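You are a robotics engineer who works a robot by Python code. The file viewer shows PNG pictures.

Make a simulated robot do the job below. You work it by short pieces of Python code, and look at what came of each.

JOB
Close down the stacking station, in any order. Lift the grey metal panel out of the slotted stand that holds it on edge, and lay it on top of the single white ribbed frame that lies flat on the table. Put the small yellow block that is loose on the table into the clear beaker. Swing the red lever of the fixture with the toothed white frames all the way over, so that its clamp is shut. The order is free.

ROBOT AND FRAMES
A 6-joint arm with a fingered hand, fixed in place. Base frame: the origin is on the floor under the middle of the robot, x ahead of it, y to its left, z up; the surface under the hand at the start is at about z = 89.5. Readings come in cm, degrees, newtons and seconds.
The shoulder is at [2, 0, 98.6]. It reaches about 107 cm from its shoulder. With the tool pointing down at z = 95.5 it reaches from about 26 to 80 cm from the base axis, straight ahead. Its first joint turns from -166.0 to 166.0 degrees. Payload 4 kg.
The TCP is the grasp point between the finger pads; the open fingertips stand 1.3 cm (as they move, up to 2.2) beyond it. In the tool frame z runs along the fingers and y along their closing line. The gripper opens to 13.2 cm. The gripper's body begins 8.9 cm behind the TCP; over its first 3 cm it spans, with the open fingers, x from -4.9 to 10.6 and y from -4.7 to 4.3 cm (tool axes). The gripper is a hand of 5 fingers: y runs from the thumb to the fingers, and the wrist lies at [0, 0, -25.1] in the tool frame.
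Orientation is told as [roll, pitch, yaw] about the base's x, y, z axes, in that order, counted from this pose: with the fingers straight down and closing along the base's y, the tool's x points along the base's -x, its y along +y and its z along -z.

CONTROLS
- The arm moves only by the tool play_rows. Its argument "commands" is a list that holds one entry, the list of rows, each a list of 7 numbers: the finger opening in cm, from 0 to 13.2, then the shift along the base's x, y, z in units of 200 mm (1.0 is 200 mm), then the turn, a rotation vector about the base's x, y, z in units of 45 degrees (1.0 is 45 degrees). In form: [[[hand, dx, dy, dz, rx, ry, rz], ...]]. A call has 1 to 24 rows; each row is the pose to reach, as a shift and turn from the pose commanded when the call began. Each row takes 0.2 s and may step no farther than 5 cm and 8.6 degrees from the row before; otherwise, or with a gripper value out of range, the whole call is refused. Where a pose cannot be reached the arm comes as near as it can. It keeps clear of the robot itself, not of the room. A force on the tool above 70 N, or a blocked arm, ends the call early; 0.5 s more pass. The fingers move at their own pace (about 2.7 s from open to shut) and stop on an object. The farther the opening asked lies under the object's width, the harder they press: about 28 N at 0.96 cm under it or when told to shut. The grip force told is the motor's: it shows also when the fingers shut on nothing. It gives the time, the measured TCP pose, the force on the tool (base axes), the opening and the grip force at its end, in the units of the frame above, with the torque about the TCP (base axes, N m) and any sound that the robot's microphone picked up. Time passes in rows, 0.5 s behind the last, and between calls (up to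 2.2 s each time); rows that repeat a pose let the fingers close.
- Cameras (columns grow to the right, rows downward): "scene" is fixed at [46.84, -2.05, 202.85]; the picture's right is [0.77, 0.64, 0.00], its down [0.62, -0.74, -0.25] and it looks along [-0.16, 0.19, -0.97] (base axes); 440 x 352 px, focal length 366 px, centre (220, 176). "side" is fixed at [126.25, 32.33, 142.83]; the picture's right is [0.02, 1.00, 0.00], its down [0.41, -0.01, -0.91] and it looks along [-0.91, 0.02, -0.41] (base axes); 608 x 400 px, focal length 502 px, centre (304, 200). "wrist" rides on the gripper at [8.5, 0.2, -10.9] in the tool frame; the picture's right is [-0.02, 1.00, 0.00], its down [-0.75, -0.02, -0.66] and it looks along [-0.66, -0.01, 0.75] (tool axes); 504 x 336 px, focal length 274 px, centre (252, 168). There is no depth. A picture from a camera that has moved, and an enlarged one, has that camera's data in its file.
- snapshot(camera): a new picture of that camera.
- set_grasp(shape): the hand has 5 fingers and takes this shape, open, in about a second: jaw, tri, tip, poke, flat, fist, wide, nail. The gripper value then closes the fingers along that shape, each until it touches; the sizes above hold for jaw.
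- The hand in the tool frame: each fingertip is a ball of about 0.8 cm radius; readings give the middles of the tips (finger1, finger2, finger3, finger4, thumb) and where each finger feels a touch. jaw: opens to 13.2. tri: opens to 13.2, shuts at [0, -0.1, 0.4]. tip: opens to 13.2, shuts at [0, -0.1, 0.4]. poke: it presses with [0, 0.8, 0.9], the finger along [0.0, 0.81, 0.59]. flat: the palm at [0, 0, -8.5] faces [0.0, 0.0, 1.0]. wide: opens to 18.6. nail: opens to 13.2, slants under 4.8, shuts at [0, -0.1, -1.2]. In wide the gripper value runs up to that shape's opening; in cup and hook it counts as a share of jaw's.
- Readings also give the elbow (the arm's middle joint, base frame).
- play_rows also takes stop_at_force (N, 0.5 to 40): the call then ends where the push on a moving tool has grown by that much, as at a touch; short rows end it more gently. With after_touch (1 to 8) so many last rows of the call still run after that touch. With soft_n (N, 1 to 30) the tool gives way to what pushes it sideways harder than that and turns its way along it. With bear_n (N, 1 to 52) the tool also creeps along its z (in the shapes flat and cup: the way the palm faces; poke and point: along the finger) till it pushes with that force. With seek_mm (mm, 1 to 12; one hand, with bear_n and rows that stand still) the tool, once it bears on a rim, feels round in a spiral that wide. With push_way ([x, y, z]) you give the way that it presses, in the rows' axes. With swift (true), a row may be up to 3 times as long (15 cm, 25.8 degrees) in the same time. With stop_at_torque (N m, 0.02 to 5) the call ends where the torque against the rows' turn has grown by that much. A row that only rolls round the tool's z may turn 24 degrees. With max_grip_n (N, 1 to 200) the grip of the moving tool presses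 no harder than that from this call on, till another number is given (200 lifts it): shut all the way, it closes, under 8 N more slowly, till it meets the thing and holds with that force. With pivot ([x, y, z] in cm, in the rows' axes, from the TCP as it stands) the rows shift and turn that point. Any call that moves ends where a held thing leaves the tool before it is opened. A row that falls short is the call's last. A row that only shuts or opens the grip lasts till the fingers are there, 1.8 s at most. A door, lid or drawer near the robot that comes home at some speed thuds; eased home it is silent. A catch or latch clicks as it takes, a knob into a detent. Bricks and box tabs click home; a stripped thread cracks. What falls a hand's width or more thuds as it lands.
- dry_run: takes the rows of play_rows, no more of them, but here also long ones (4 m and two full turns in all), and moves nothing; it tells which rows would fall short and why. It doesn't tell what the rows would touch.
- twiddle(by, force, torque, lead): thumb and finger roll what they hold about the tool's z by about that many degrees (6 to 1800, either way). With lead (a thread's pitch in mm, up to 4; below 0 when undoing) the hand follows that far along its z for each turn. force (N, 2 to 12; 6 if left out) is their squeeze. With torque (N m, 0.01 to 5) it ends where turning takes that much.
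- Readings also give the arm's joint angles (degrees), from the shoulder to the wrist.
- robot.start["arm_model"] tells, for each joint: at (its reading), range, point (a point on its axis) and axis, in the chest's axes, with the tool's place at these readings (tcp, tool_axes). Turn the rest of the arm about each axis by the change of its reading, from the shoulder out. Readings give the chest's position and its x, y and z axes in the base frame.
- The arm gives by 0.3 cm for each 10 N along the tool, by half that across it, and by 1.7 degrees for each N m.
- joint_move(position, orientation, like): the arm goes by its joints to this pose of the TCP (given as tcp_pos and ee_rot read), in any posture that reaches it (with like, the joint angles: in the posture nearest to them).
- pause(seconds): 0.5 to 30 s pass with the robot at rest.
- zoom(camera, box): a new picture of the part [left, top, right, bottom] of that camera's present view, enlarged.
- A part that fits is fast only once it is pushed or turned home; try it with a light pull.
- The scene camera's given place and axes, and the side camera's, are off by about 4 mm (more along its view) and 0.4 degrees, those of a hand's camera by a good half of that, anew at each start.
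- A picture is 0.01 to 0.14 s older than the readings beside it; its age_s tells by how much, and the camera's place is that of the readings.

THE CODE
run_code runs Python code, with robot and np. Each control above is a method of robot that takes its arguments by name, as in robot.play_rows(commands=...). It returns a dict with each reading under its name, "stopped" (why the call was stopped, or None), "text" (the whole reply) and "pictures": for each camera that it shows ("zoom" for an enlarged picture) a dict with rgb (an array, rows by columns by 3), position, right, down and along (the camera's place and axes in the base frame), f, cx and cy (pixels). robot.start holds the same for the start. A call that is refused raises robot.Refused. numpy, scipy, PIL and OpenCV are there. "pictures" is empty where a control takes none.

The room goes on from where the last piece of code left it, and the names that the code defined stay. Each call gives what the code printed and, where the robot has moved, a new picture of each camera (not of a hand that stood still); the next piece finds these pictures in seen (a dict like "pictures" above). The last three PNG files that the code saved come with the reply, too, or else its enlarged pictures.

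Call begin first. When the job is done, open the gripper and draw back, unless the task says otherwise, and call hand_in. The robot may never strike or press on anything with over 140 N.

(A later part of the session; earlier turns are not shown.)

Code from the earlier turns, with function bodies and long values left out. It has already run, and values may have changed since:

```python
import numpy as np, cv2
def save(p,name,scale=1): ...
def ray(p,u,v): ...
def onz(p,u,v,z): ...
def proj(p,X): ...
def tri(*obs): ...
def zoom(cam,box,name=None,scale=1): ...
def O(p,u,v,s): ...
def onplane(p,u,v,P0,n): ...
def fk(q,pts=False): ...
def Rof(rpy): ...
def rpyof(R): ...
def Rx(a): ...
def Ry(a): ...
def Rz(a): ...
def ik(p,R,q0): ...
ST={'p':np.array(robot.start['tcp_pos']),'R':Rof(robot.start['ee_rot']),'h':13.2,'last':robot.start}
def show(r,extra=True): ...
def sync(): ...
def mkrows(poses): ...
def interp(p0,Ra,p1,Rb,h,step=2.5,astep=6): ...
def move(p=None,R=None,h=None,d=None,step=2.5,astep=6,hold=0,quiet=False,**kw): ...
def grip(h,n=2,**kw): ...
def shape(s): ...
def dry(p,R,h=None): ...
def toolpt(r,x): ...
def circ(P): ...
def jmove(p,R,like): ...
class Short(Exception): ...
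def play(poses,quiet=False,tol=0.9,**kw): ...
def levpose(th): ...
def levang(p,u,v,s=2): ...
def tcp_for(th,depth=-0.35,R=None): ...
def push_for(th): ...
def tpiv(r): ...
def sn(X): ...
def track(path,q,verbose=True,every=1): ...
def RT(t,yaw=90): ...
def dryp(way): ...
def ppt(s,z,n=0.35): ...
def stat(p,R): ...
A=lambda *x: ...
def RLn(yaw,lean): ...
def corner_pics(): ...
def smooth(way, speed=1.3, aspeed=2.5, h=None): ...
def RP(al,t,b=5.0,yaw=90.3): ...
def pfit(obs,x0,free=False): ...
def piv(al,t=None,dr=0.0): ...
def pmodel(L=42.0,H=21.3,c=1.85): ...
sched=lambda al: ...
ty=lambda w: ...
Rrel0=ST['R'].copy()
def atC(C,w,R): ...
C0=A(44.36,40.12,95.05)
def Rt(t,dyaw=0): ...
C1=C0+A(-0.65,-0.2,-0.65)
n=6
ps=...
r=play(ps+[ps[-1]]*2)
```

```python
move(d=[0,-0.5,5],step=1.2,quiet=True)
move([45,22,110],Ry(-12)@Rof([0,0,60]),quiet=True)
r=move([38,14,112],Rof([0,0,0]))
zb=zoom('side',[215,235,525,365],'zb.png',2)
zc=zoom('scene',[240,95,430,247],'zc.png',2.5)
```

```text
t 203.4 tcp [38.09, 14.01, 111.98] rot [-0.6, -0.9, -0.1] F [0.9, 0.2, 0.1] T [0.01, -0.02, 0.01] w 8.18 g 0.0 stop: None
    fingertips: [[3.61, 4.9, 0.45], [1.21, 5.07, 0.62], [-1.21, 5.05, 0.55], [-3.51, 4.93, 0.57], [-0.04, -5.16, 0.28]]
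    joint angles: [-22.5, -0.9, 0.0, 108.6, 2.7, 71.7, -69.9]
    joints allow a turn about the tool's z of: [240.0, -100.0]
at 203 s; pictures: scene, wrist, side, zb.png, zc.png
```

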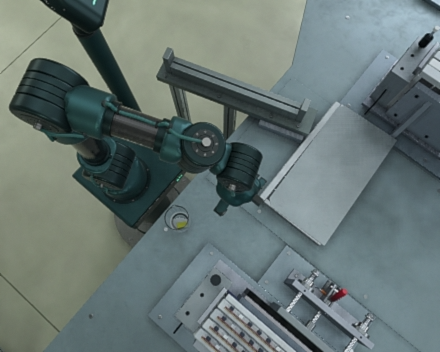

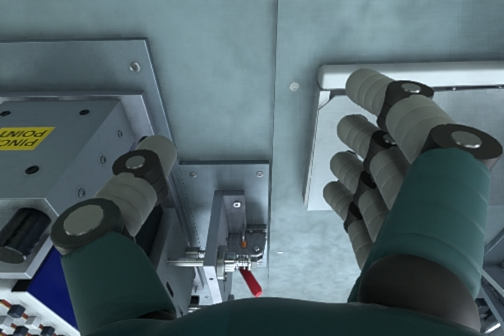

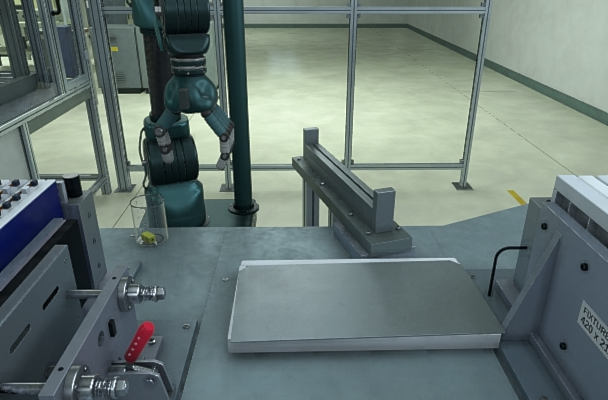

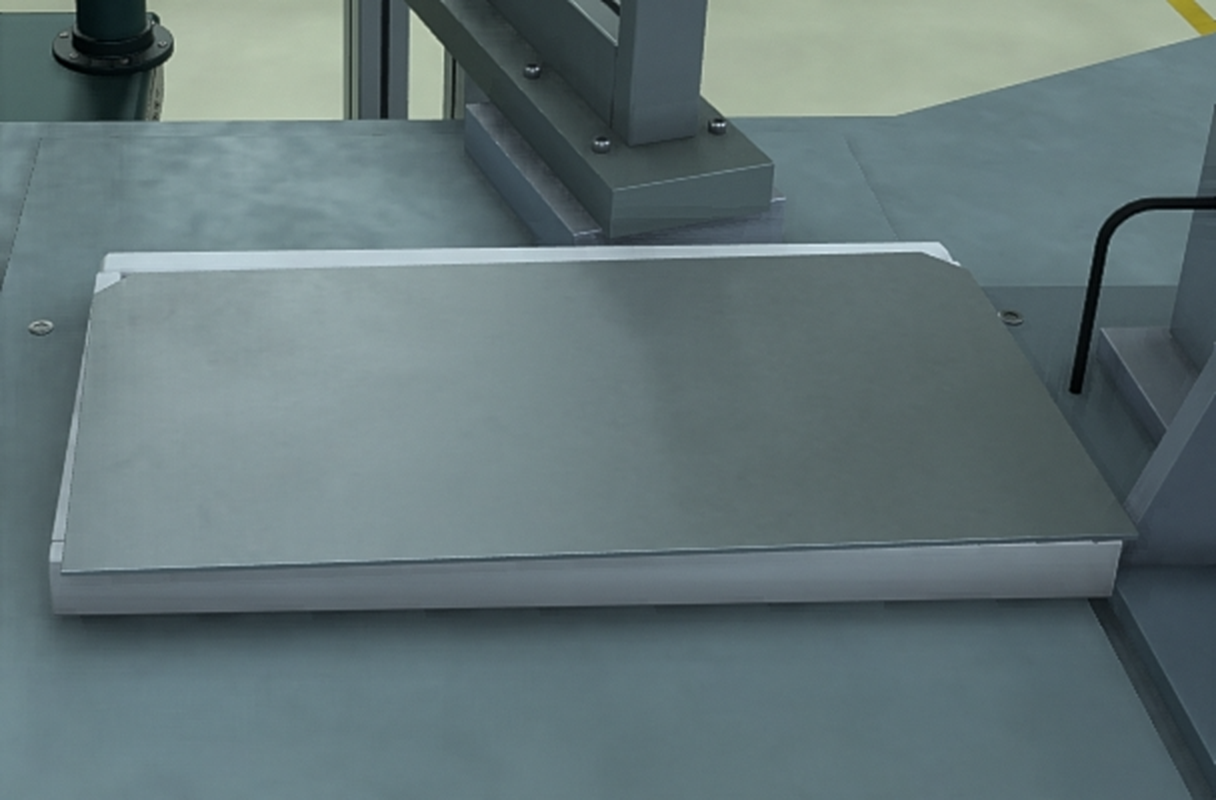

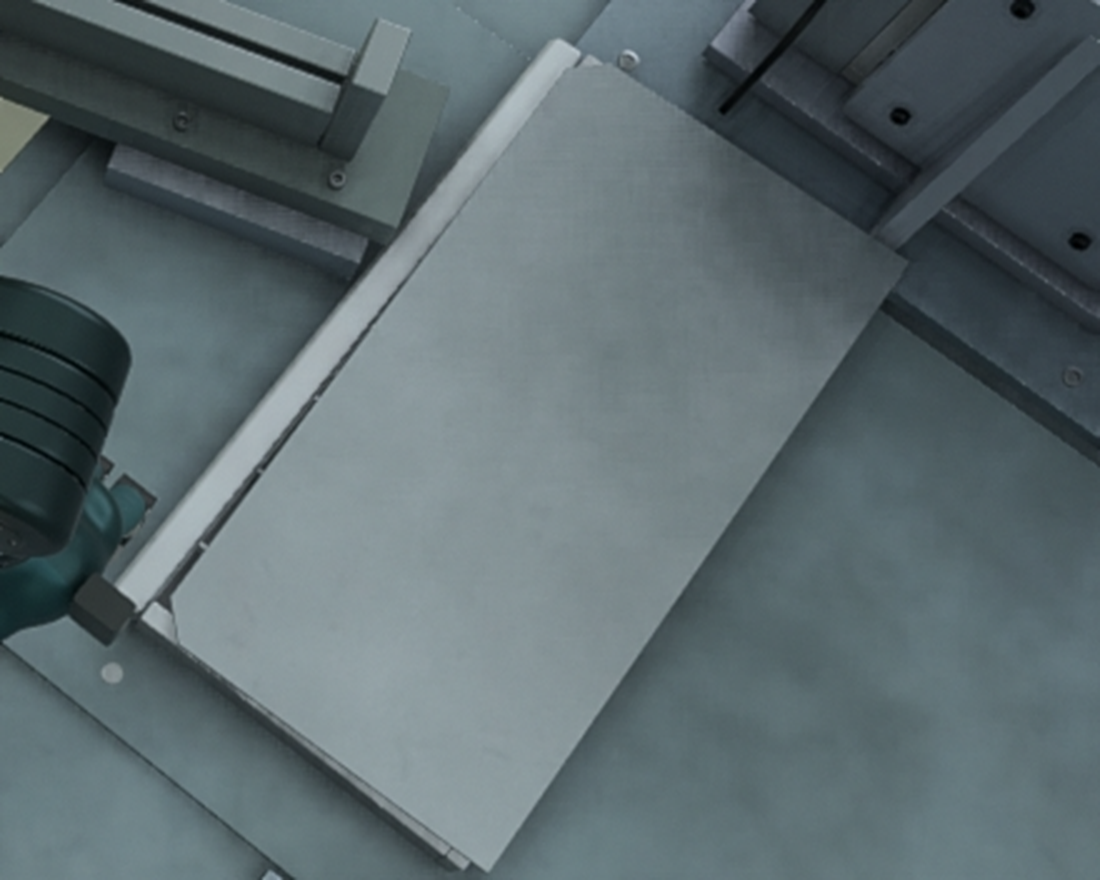

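```python
pc=[onz(zc,u/2.5,v/2.5,92.85) for u,v in [(488,871),(909,262),(612,66),(567,68),(171,598),(178,638)]]
print(np.round(pc,2))
fr=[onz(zc,u/2.5,v/2.5,92.55) for u,v in [(560,37),(467,864)]];print(np.round(fr,2))
move([50,36,106],Rof([0,0,0]),h=13.2,quiet=True)
move([54.5,43.4,97],quiet=True)
r=move([54.5,43.4,93.3],step=0.25,stop_at_force=3)
print('tips',[toolpt(r,f).round(2) for f in r['fingertips']])
zb=zoom('side',[215,200,525,365],'zb.png',2)
```

```text
[[66.07 23.05 92.85]
 [64.58 64.65 92.85]
 [45.33 63.83 92.85]
 [43.46 62.11 92.85]
 [44.93 23.9  92.85]
 [46.52 22.45 92.85]]
[[42.04 63.6  92.55]
 [65.09 22.72 92.55]]
t 210.6 tcp [54.44, 43.48, 94.16] rot [-0.5, -0.8, -0.1] F [0.4, -0.9, 0.5] T [0.03, 0.02, -0.01] w 13.19 g 0.0 stop: stopped in row 14: the force on the tool changed by as much as was asked; the commanded pose now lies on the row's line, as far along as the tool got
    fingertips: [[3.45, 7.36, 0.45], [1.21, 7.38, 0.66], [-1.26, 7.45, 0.5], [-3.51, 7.36, 0.7], [-0.02, -7.58, 0.24]]
    joint angles: [-40.2, 42.3, 0.0, 70.8, 2.3, 66.6, -51.9]
    joints allow a turn about the tool's z of: [220.0, -120.0]
    stopped in row 14: the force on the tool changed by as much as was asked; the commanded pose now lies on the row's line, as far along as the tool got
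tips [array([51.01, 50.84, 93.6 ]), array([53.25, 50.86, 93.42]), array([55.72, 50.92, 93.61]), array([57.97, 50.83, 93.44]), array([54.45, 35.9 , 93.99])]
at 211 s; pictures: scene, wrist, side, zb.png
```

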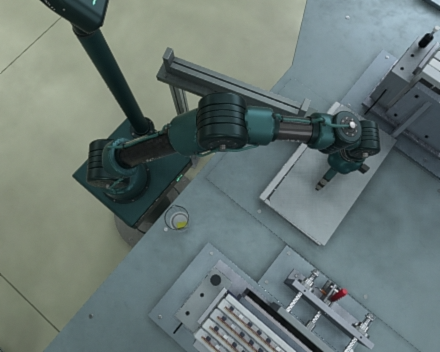

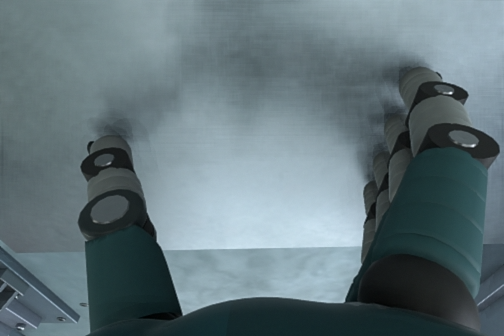

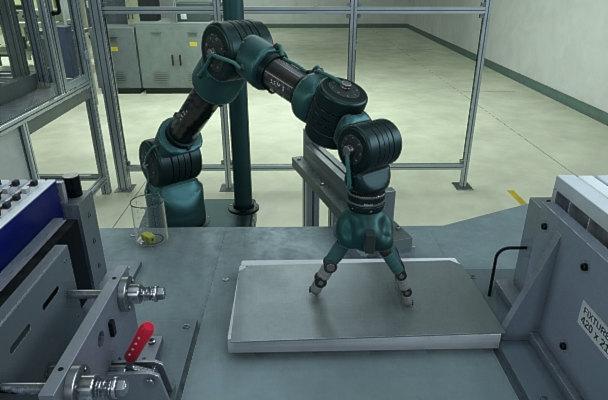

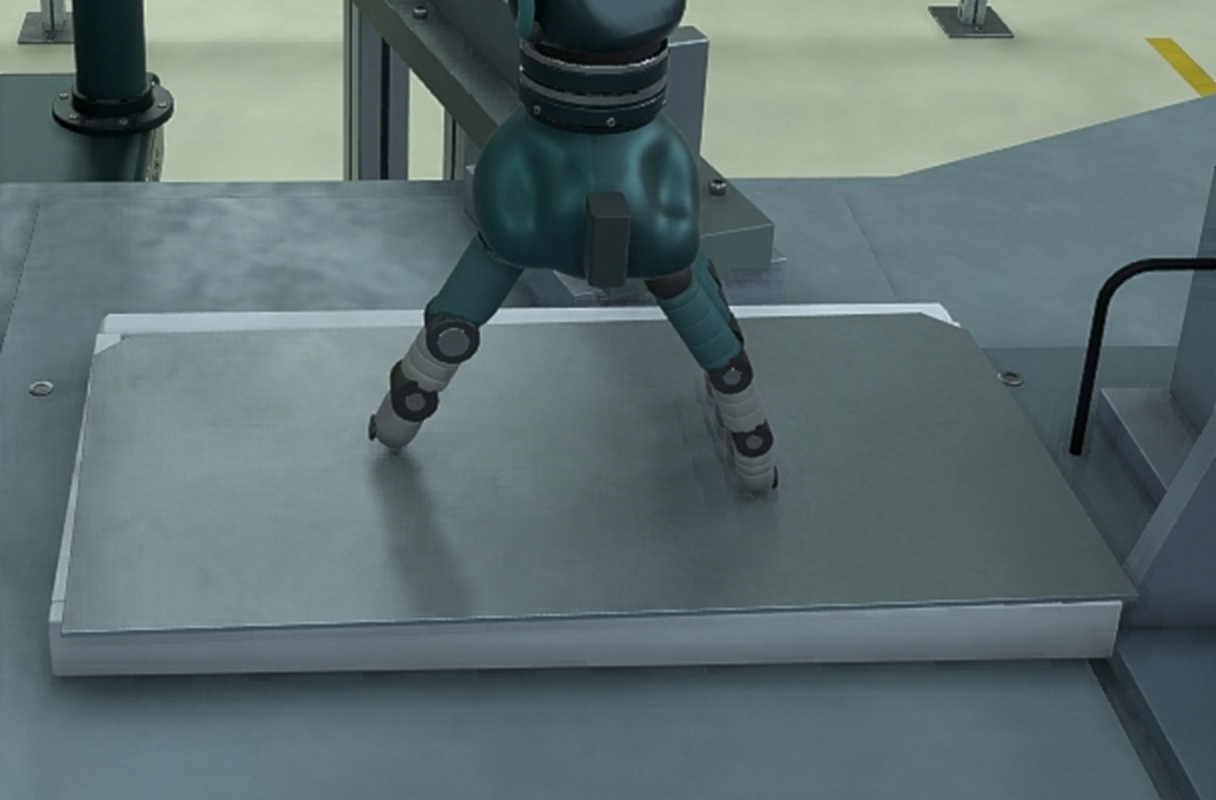

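```python
R1=Rx(1.4)@Ry(0.6)@ST['R']
r=move(R=R1,d=[0,0,-0.2],step=0.1,astep=0.5,hold=2)
for k in range(4):
    if r['mean force'][2]>10: break
    r=move(d=[0,0,-0.15],hold=3,quiet=True);print(r['mean force'],r.get('touch'))
p0=ST['p'].copy();R1=ST['R'].copy()
ps=smooth([(p0+[-1.3,-0.3,0],Rz(-1.5)@R1)],speed=0.15,aspeed=0.3)
r=play(ps+[ps[-1]]*2,stop_at_force=20)
zb=zoom('side',[215,235,525,365],'zb.png',2)
zc=zoom('scene',[240,95,430,247],'zc.png',2.5)
```

```text
t 212.1 tcp [54.55, 43.4, 94.04] rot [0.4, -0.2, -0.2] F [-0.8, 1.5, 5.5] T [-0.42, 0.01, -0.08] w 13.19 g 0.0 stop: None
    mean force: [-0.49, 1.79, 4.87]
    fingertips: [[3.45, 7.36, 0.45], [1.21, 7.38, 0.66], [-1.26, 7.45, 0.5], [-3.51, 7.36, 0.7], [-0.02, -7.58, 0.24]]
    touch: [-, -, -, -, [0.01, -7.69, 1.3]]
    joint angles: [-39.4, 42.2, 0.0, 71.1, -0.6, 66.4, -49.8]
    joints allow a turn about the tool's z of: [220.0, -120.0]
[-0.58, 1.34, 5.42] [None, None, None, None, [-0.05, -7.56, 1.16]]
[-1.09, 1.42, 9.27] [None, None, None, None, [0.1, -7.84, 1.27]]
[-3.57, 1.36, 15.8] [[3.55, 7.43, 1.23], None, None, [-3.53, 7.42, 1.26], [-0.04, -7.63, 1.18]]
t 217.6 tcp [53.23, 43.18, 93.84] rot [0.2, -0.2, -1.6] F [-1.6, 2.2, 14.2] T [-0.47, -0.11, -0.11] w 13.11 g 0.0 stop: None
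    mean force: [-2.19, 1.94, 12.97]
    fingertips: [[3.48, 7.49, 0.54], [1.19, 7.34, 0.53], [-1.26, 7.45, 0.5], [-3.51, 7.34, 0.45], [-0.01, -7.59, 0.32]]
    touch: [-, -, -, [-3.5, 7.45, 1.26], [0.01, -7.6, 1.28]]
    joint angles: [-40.1, 40.8, 0.0, 74.0, 0.0, 64.9, -48.3]
    joints allow a turn about the tool's z of: [220.0, -120.0]
at 218 s; pictures: scene, wrist, side, zb.png, zc.png
```

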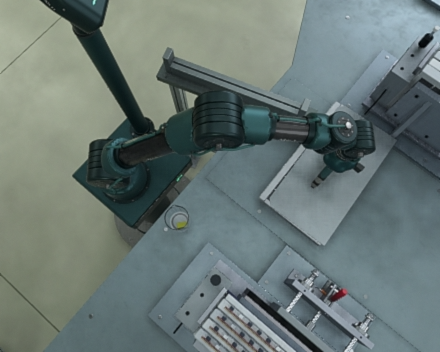

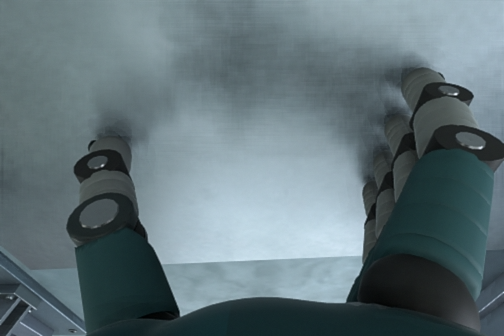

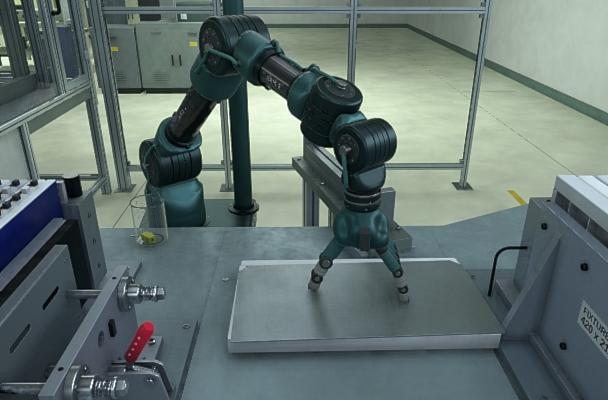

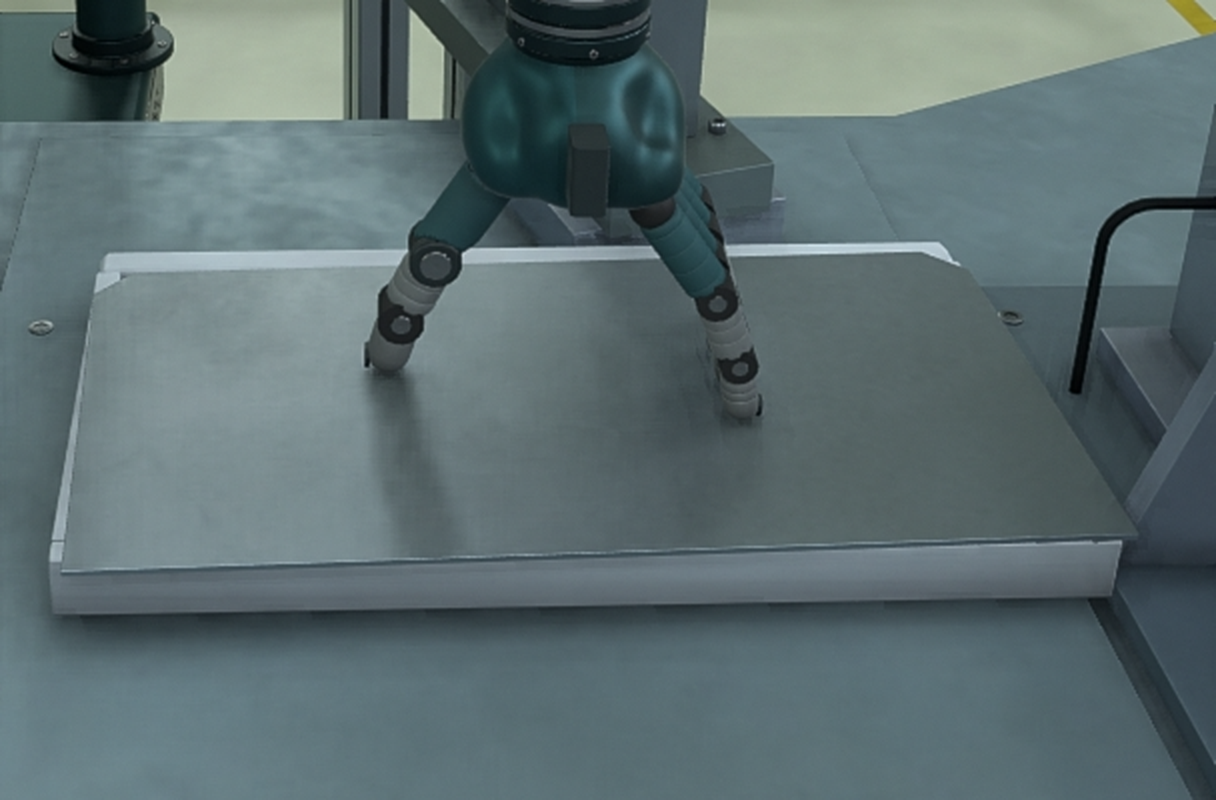

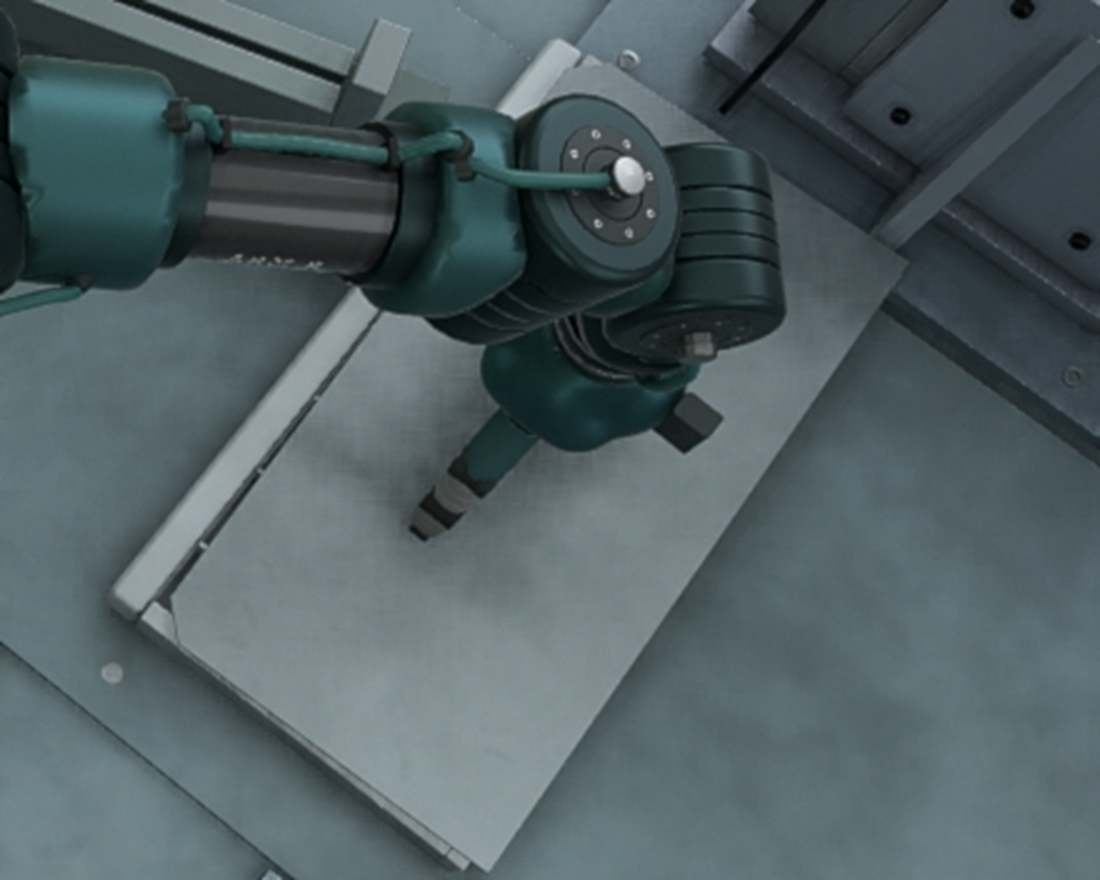

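```python
move(d=[0,0,4],step=1,quiet=True)
RN=Ry(-18)@Rof([0,0,-90]);TH=A(0,-7.59,0.3)
def thumb_at(x,y,z): return A(x,y,z)-RN@TH
way=[(A(58,38,103),Ry(-14)@Rof([0,0,-45])),(thumb_at(67.8,36,99),RN),(thumb_at(67.8,36,92.8),RN),(thumb_at(65.8,36,92.8),RN)]
t=dryp(way);print(t)
print(ik(way[2][0],RN,ST['last']['joint angles']))
if 'fall short' not in t:
    move(*way[0],quiet=True);move(*way[1],quiet=True)
    move(thumb_at(67.8,36,95),step=1.5,quiet=True)
    r=move(*way[2],step=0.5,hold=1,stop_at_force=4)
    print('tips',[toolpt(r,f).round(2) for f in r['fingertips']])
    za=zoom('wrist',[0,60,240,220],'za.png',2)
```

```text
every row is in reach
fingertips at the last pose, as now bent (base frame): [[80.3, 39.5, 97.0], [80.2, 37.2, 97.1], [80.2, 34.8, 97.1], [80.2, 32.5, 97.1], [65.9, 36.0, 92.7]]
(array([-31.2,  53.8,   0. ,  47.3,  19.9,  61.9,  12.2]), 0.0)
t 225.2 tcp [75.09, 36.03, 95.25] rot [17.8, 0.0, -90.0] F [-0.1, -0.6, 0.2] T [-0.02, 0.0, 0.01] w 13.11 g 0.1 stop: None
    fingertips: [[3.49, 7.34, 0.59], [1.19, 7.34, 0.53], [-1.26, 7.45, 0.5], [-3.51, 7.34, 0.45], [-0.01, -7.59, 0.32]]
    joint angles: [-31.0, 53.9, 0.0, 47.3, 19.7, 61.9, 12.3]
    joints allow a turn about the tool's z of: [160.0, -180.0]
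tips [array([82.26, 39.52, 96.93]), array([82.24, 37.22, 96.99]), array([82.34, 34.77, 97.05]), array([82.22, 32.52, 97.07]), array([67.96, 36.02, 92.63])]
at 225 s; pictures: scene, wrist, side, za.png
```

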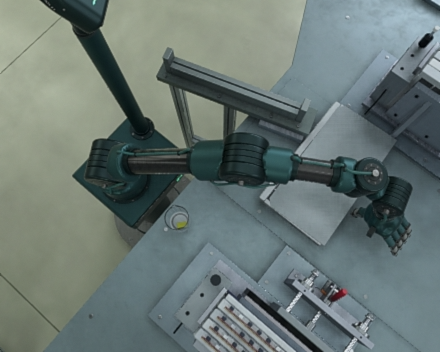

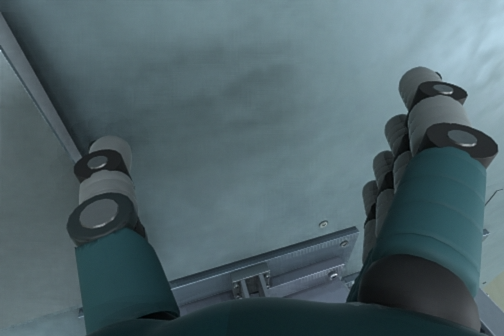

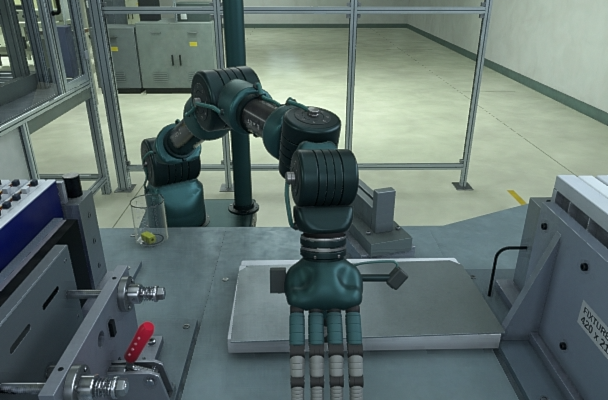

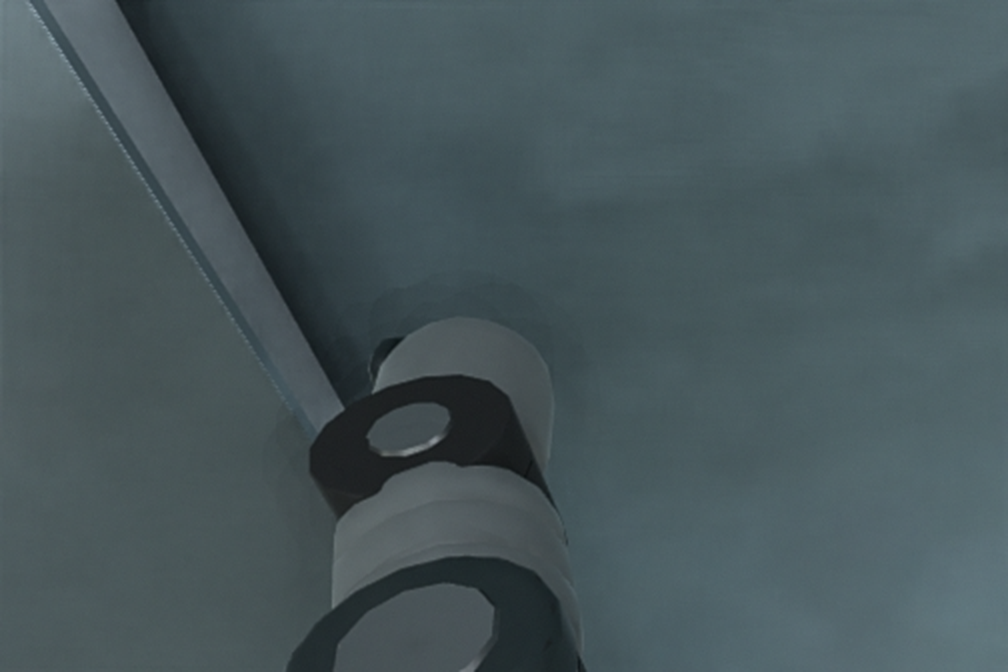

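```python
move(d=[-0.6,0,0.35],step=0.3,quiet=True)
for k in range(5):
    r=move(d=[-0.3,0,0],step=0.1,hold=2,quiet=True,stop_at_force=14)
    print(toolpt(r,r['fingertips'][4]).round(2),r.get('mean force'),r.get('touch'))
    if r['stopped']: break
zb=zoom('side',[215,235,525,365],'zb.png',2)
zc=zoom('scene',[240,95,430,247],'zc.png',2.5)
```

```text
[67.06 35.81 93.01] [-0.12, 0.03, 0.35] None
[66.84 35.89 93.09] [0.91, -0.22, 2.0] [None, None, None, None, [-0.19, -8.53, 0.53]]
[66.41 36.11 93.14] [2.67, -0.84, 2.16] [None, None, None, None, [-0.41, -8.47, 0.58]]
[66.14 35.98 93.2 ] [3.06, 0.06, 4.58] [None, None, None, None, [-0.39, -8.57, 0.48]]
[65.84 35.81 93.01] [3.95, -0.62, 4.25] [None, None, None, None, [-0.31, -8.44, 0.74]]
at 232 s; pictures: scene, wrist, side, zb.png, zc.png
```

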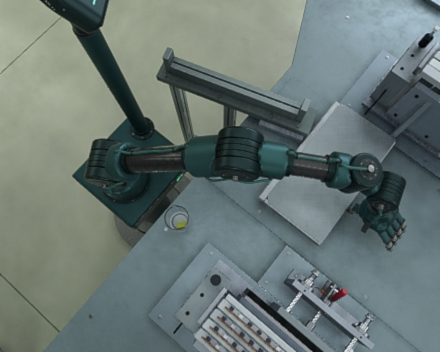

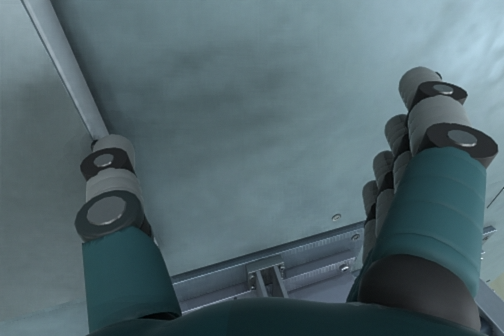

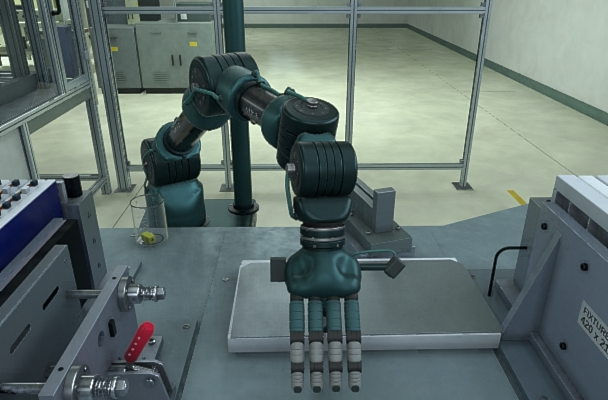

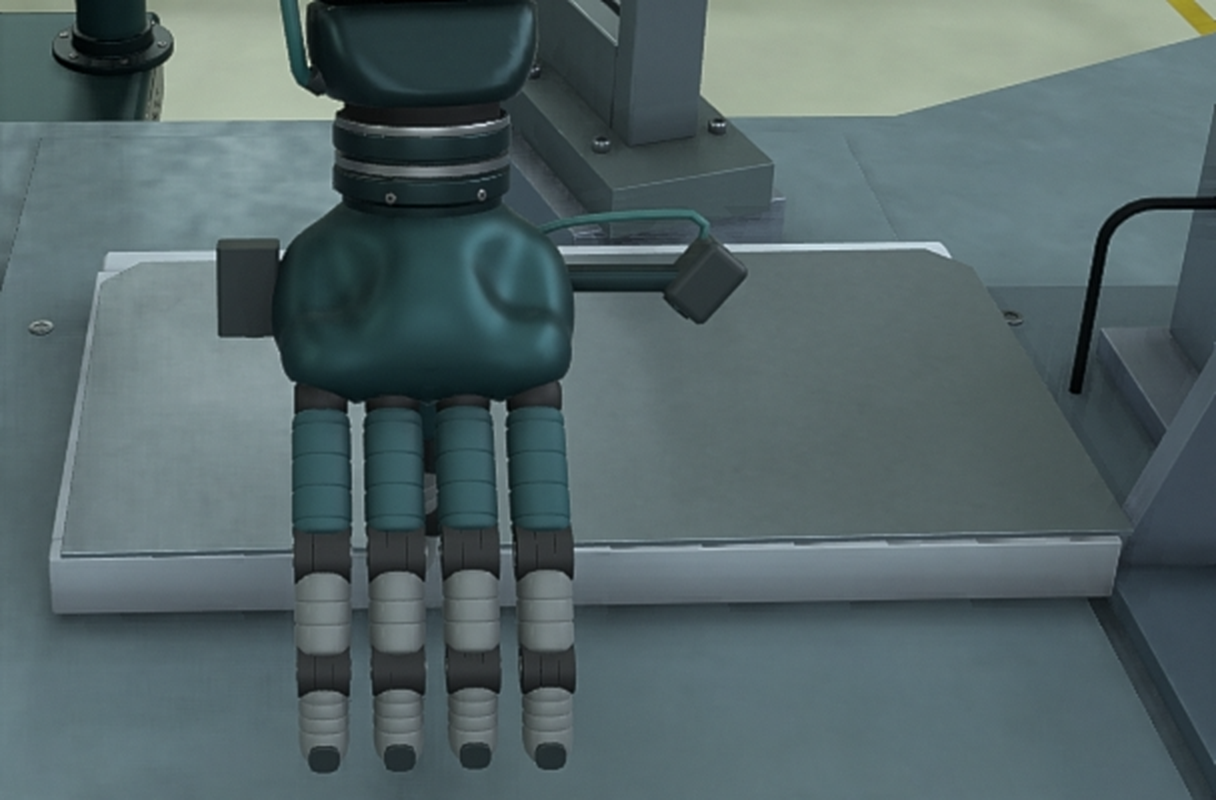

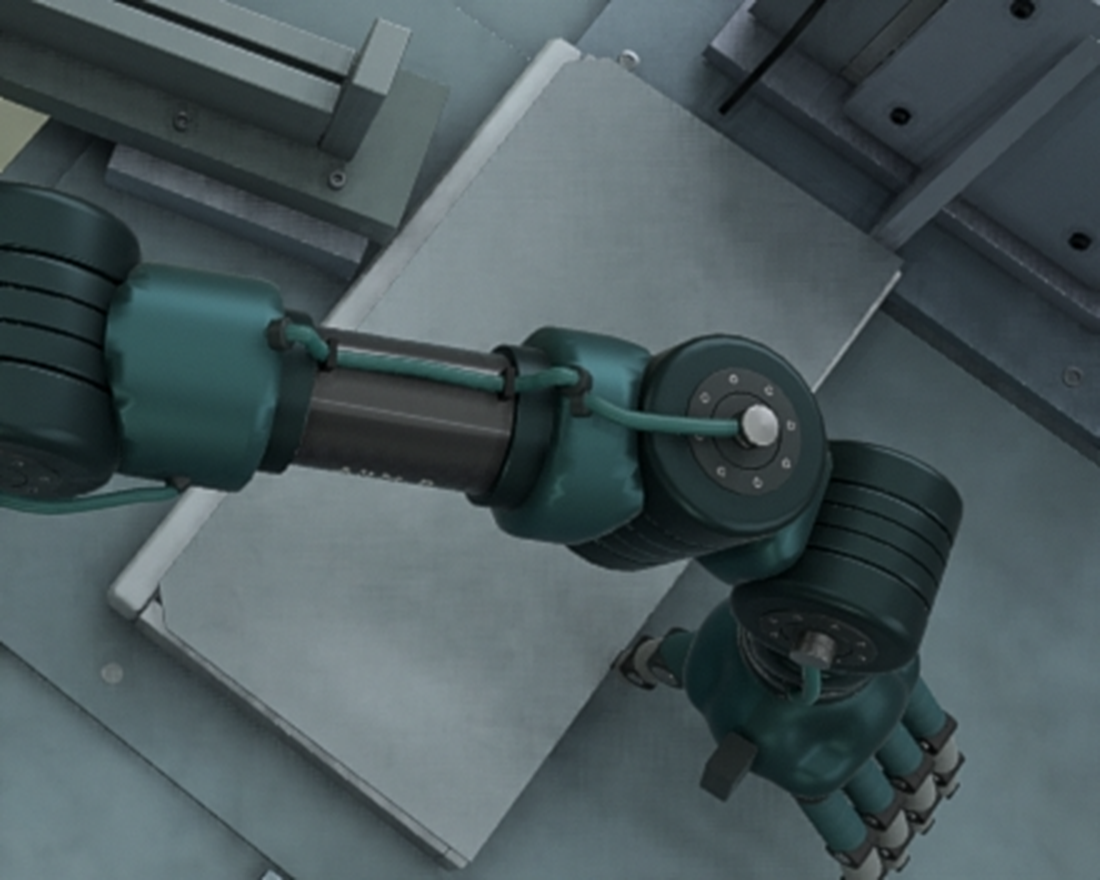

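```python
move(d=[1.0,0,0.2],step=0.5,quiet=True)
move(d=[0,0,6],step=1.5,quiet=True)
move([58,32,108],Ry(-14)@Rof([0,0,-45]),quiet=True)
move([40,24,112],Rof([0,0,0]),quiet=True)
r=move([32,24,120],Rof([0,0,0]),hold=2)
r=robot.pause(seconds=3)
zb=zoom('side',[0,150,540,400],'zb.png',2.2)
zc=zoom('scene',[240,95,430,247],'zc.png',2.5)
zd=zoom('side',[30,270,230,400],'zd.png',2)
```

```text
t 240.3 tcp [32.09, 23.74, 119.67] rot [-0.2, -0.2, 0.0] F [-0.8, 0.7, 0.5] T [-0.02, -0.01, -0.01] w 13.15 g 0.0 stop: None
    mean force: [0.1, 0.36, -0.06]
    fingertips: [[3.49, 7.34, 0.59], [1.19, 7.34, 0.53], [-1.26, 7.45, 0.5], [-3.51, 7.34, 0.45], [-0.02, -7.59, 0.25]]
    joint angles: [-38.9, -2.0, 0.0, 97.3, 1.4, 84.7, -52.5]
    joints allow a turn about the tool's z of: [220.0, -120.0]
at 243 s; pictures: scene, wrist, side, zb.png, zc.png, zd.png
```

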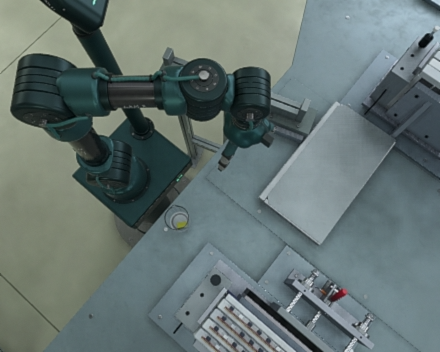

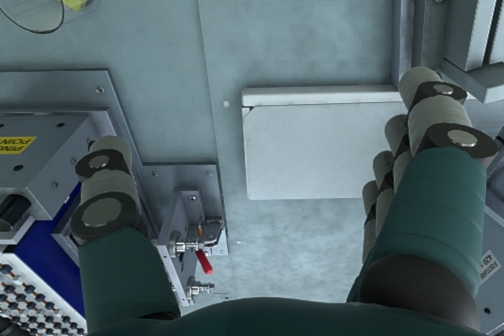

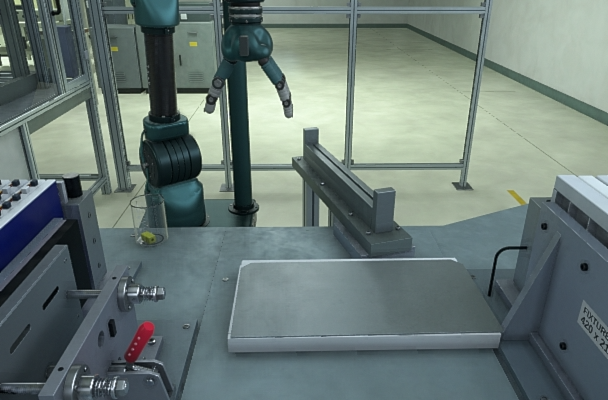

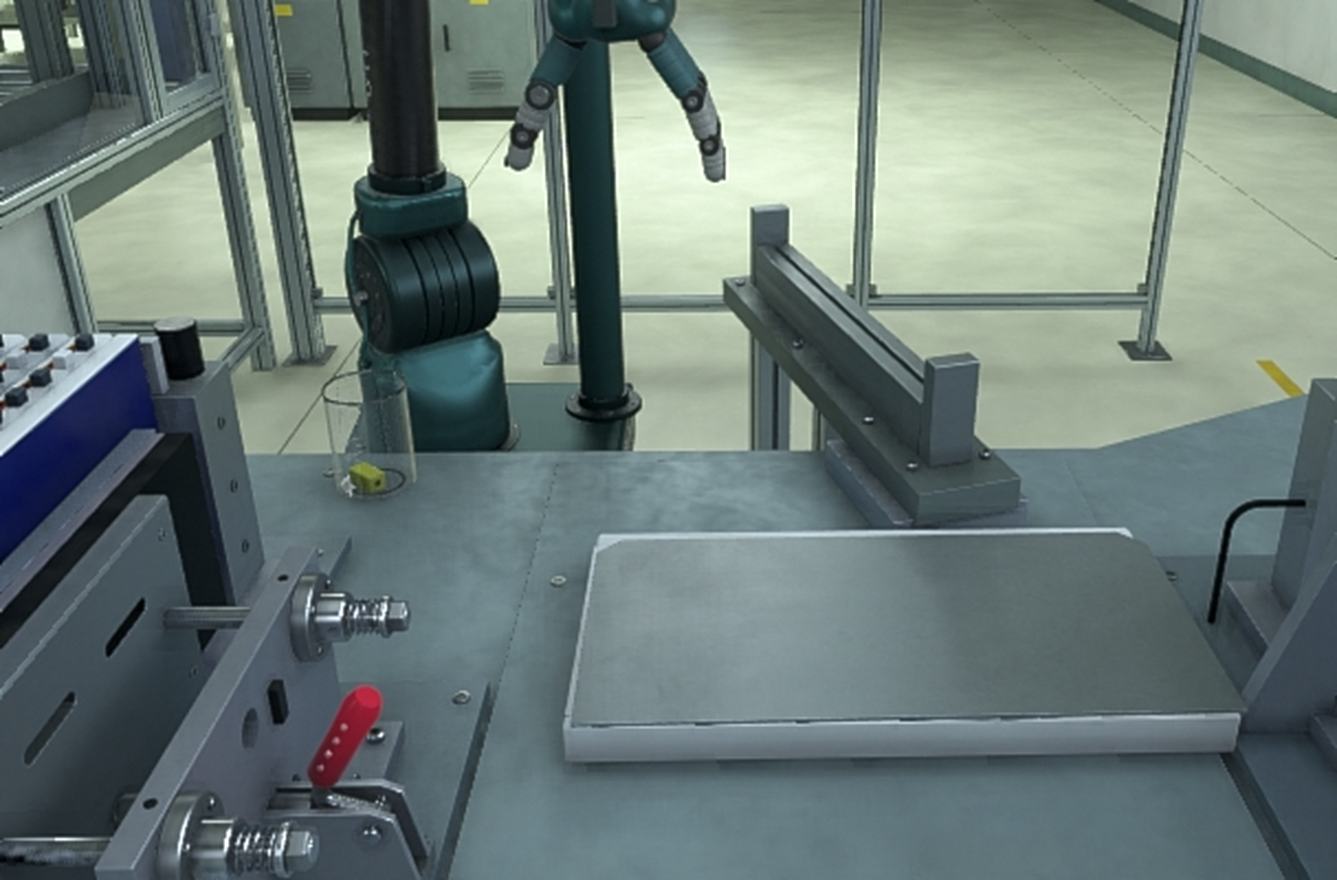

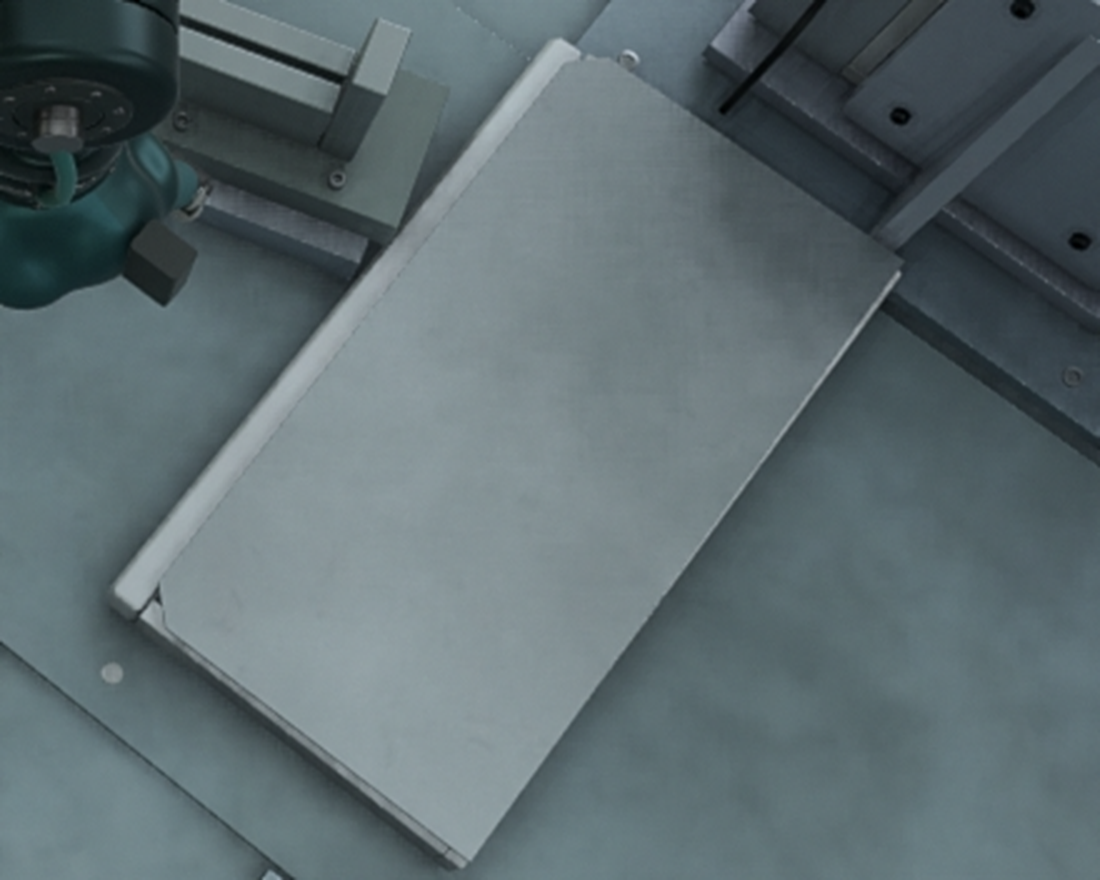

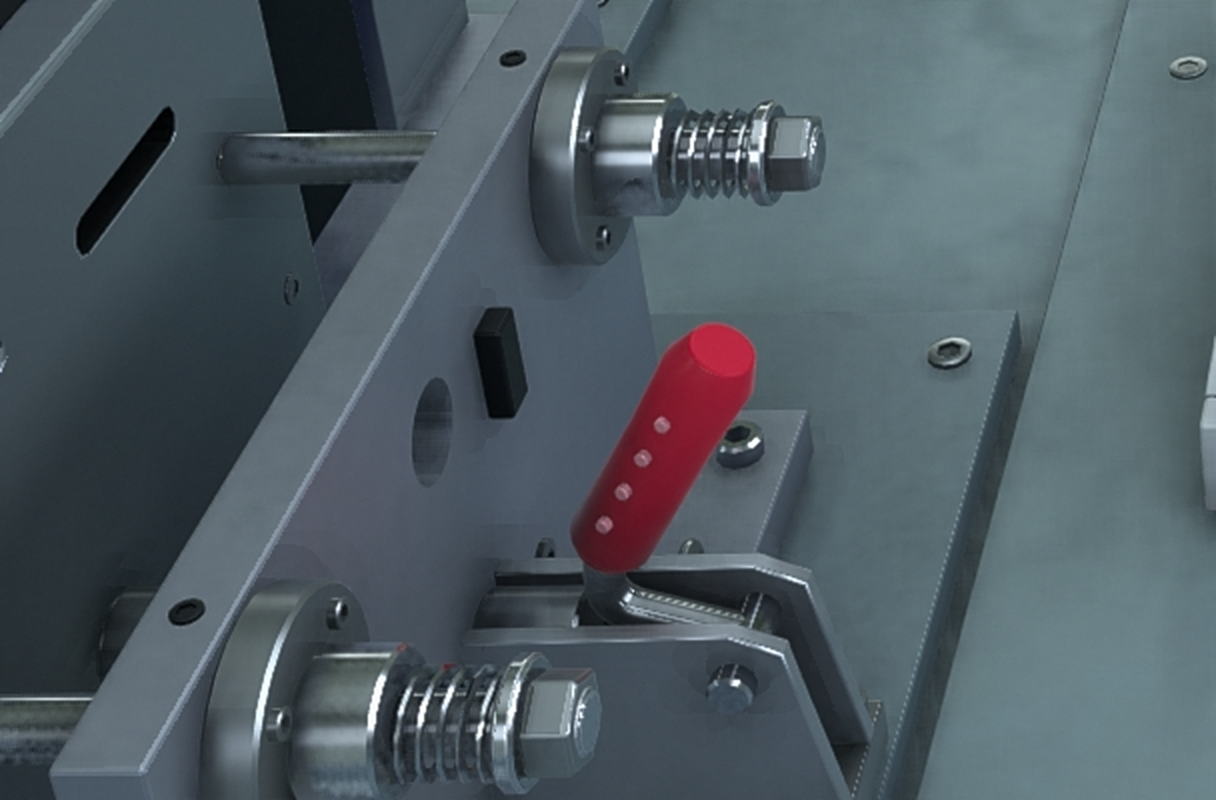

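Request:
hand_in()

```text
Handed in.
```

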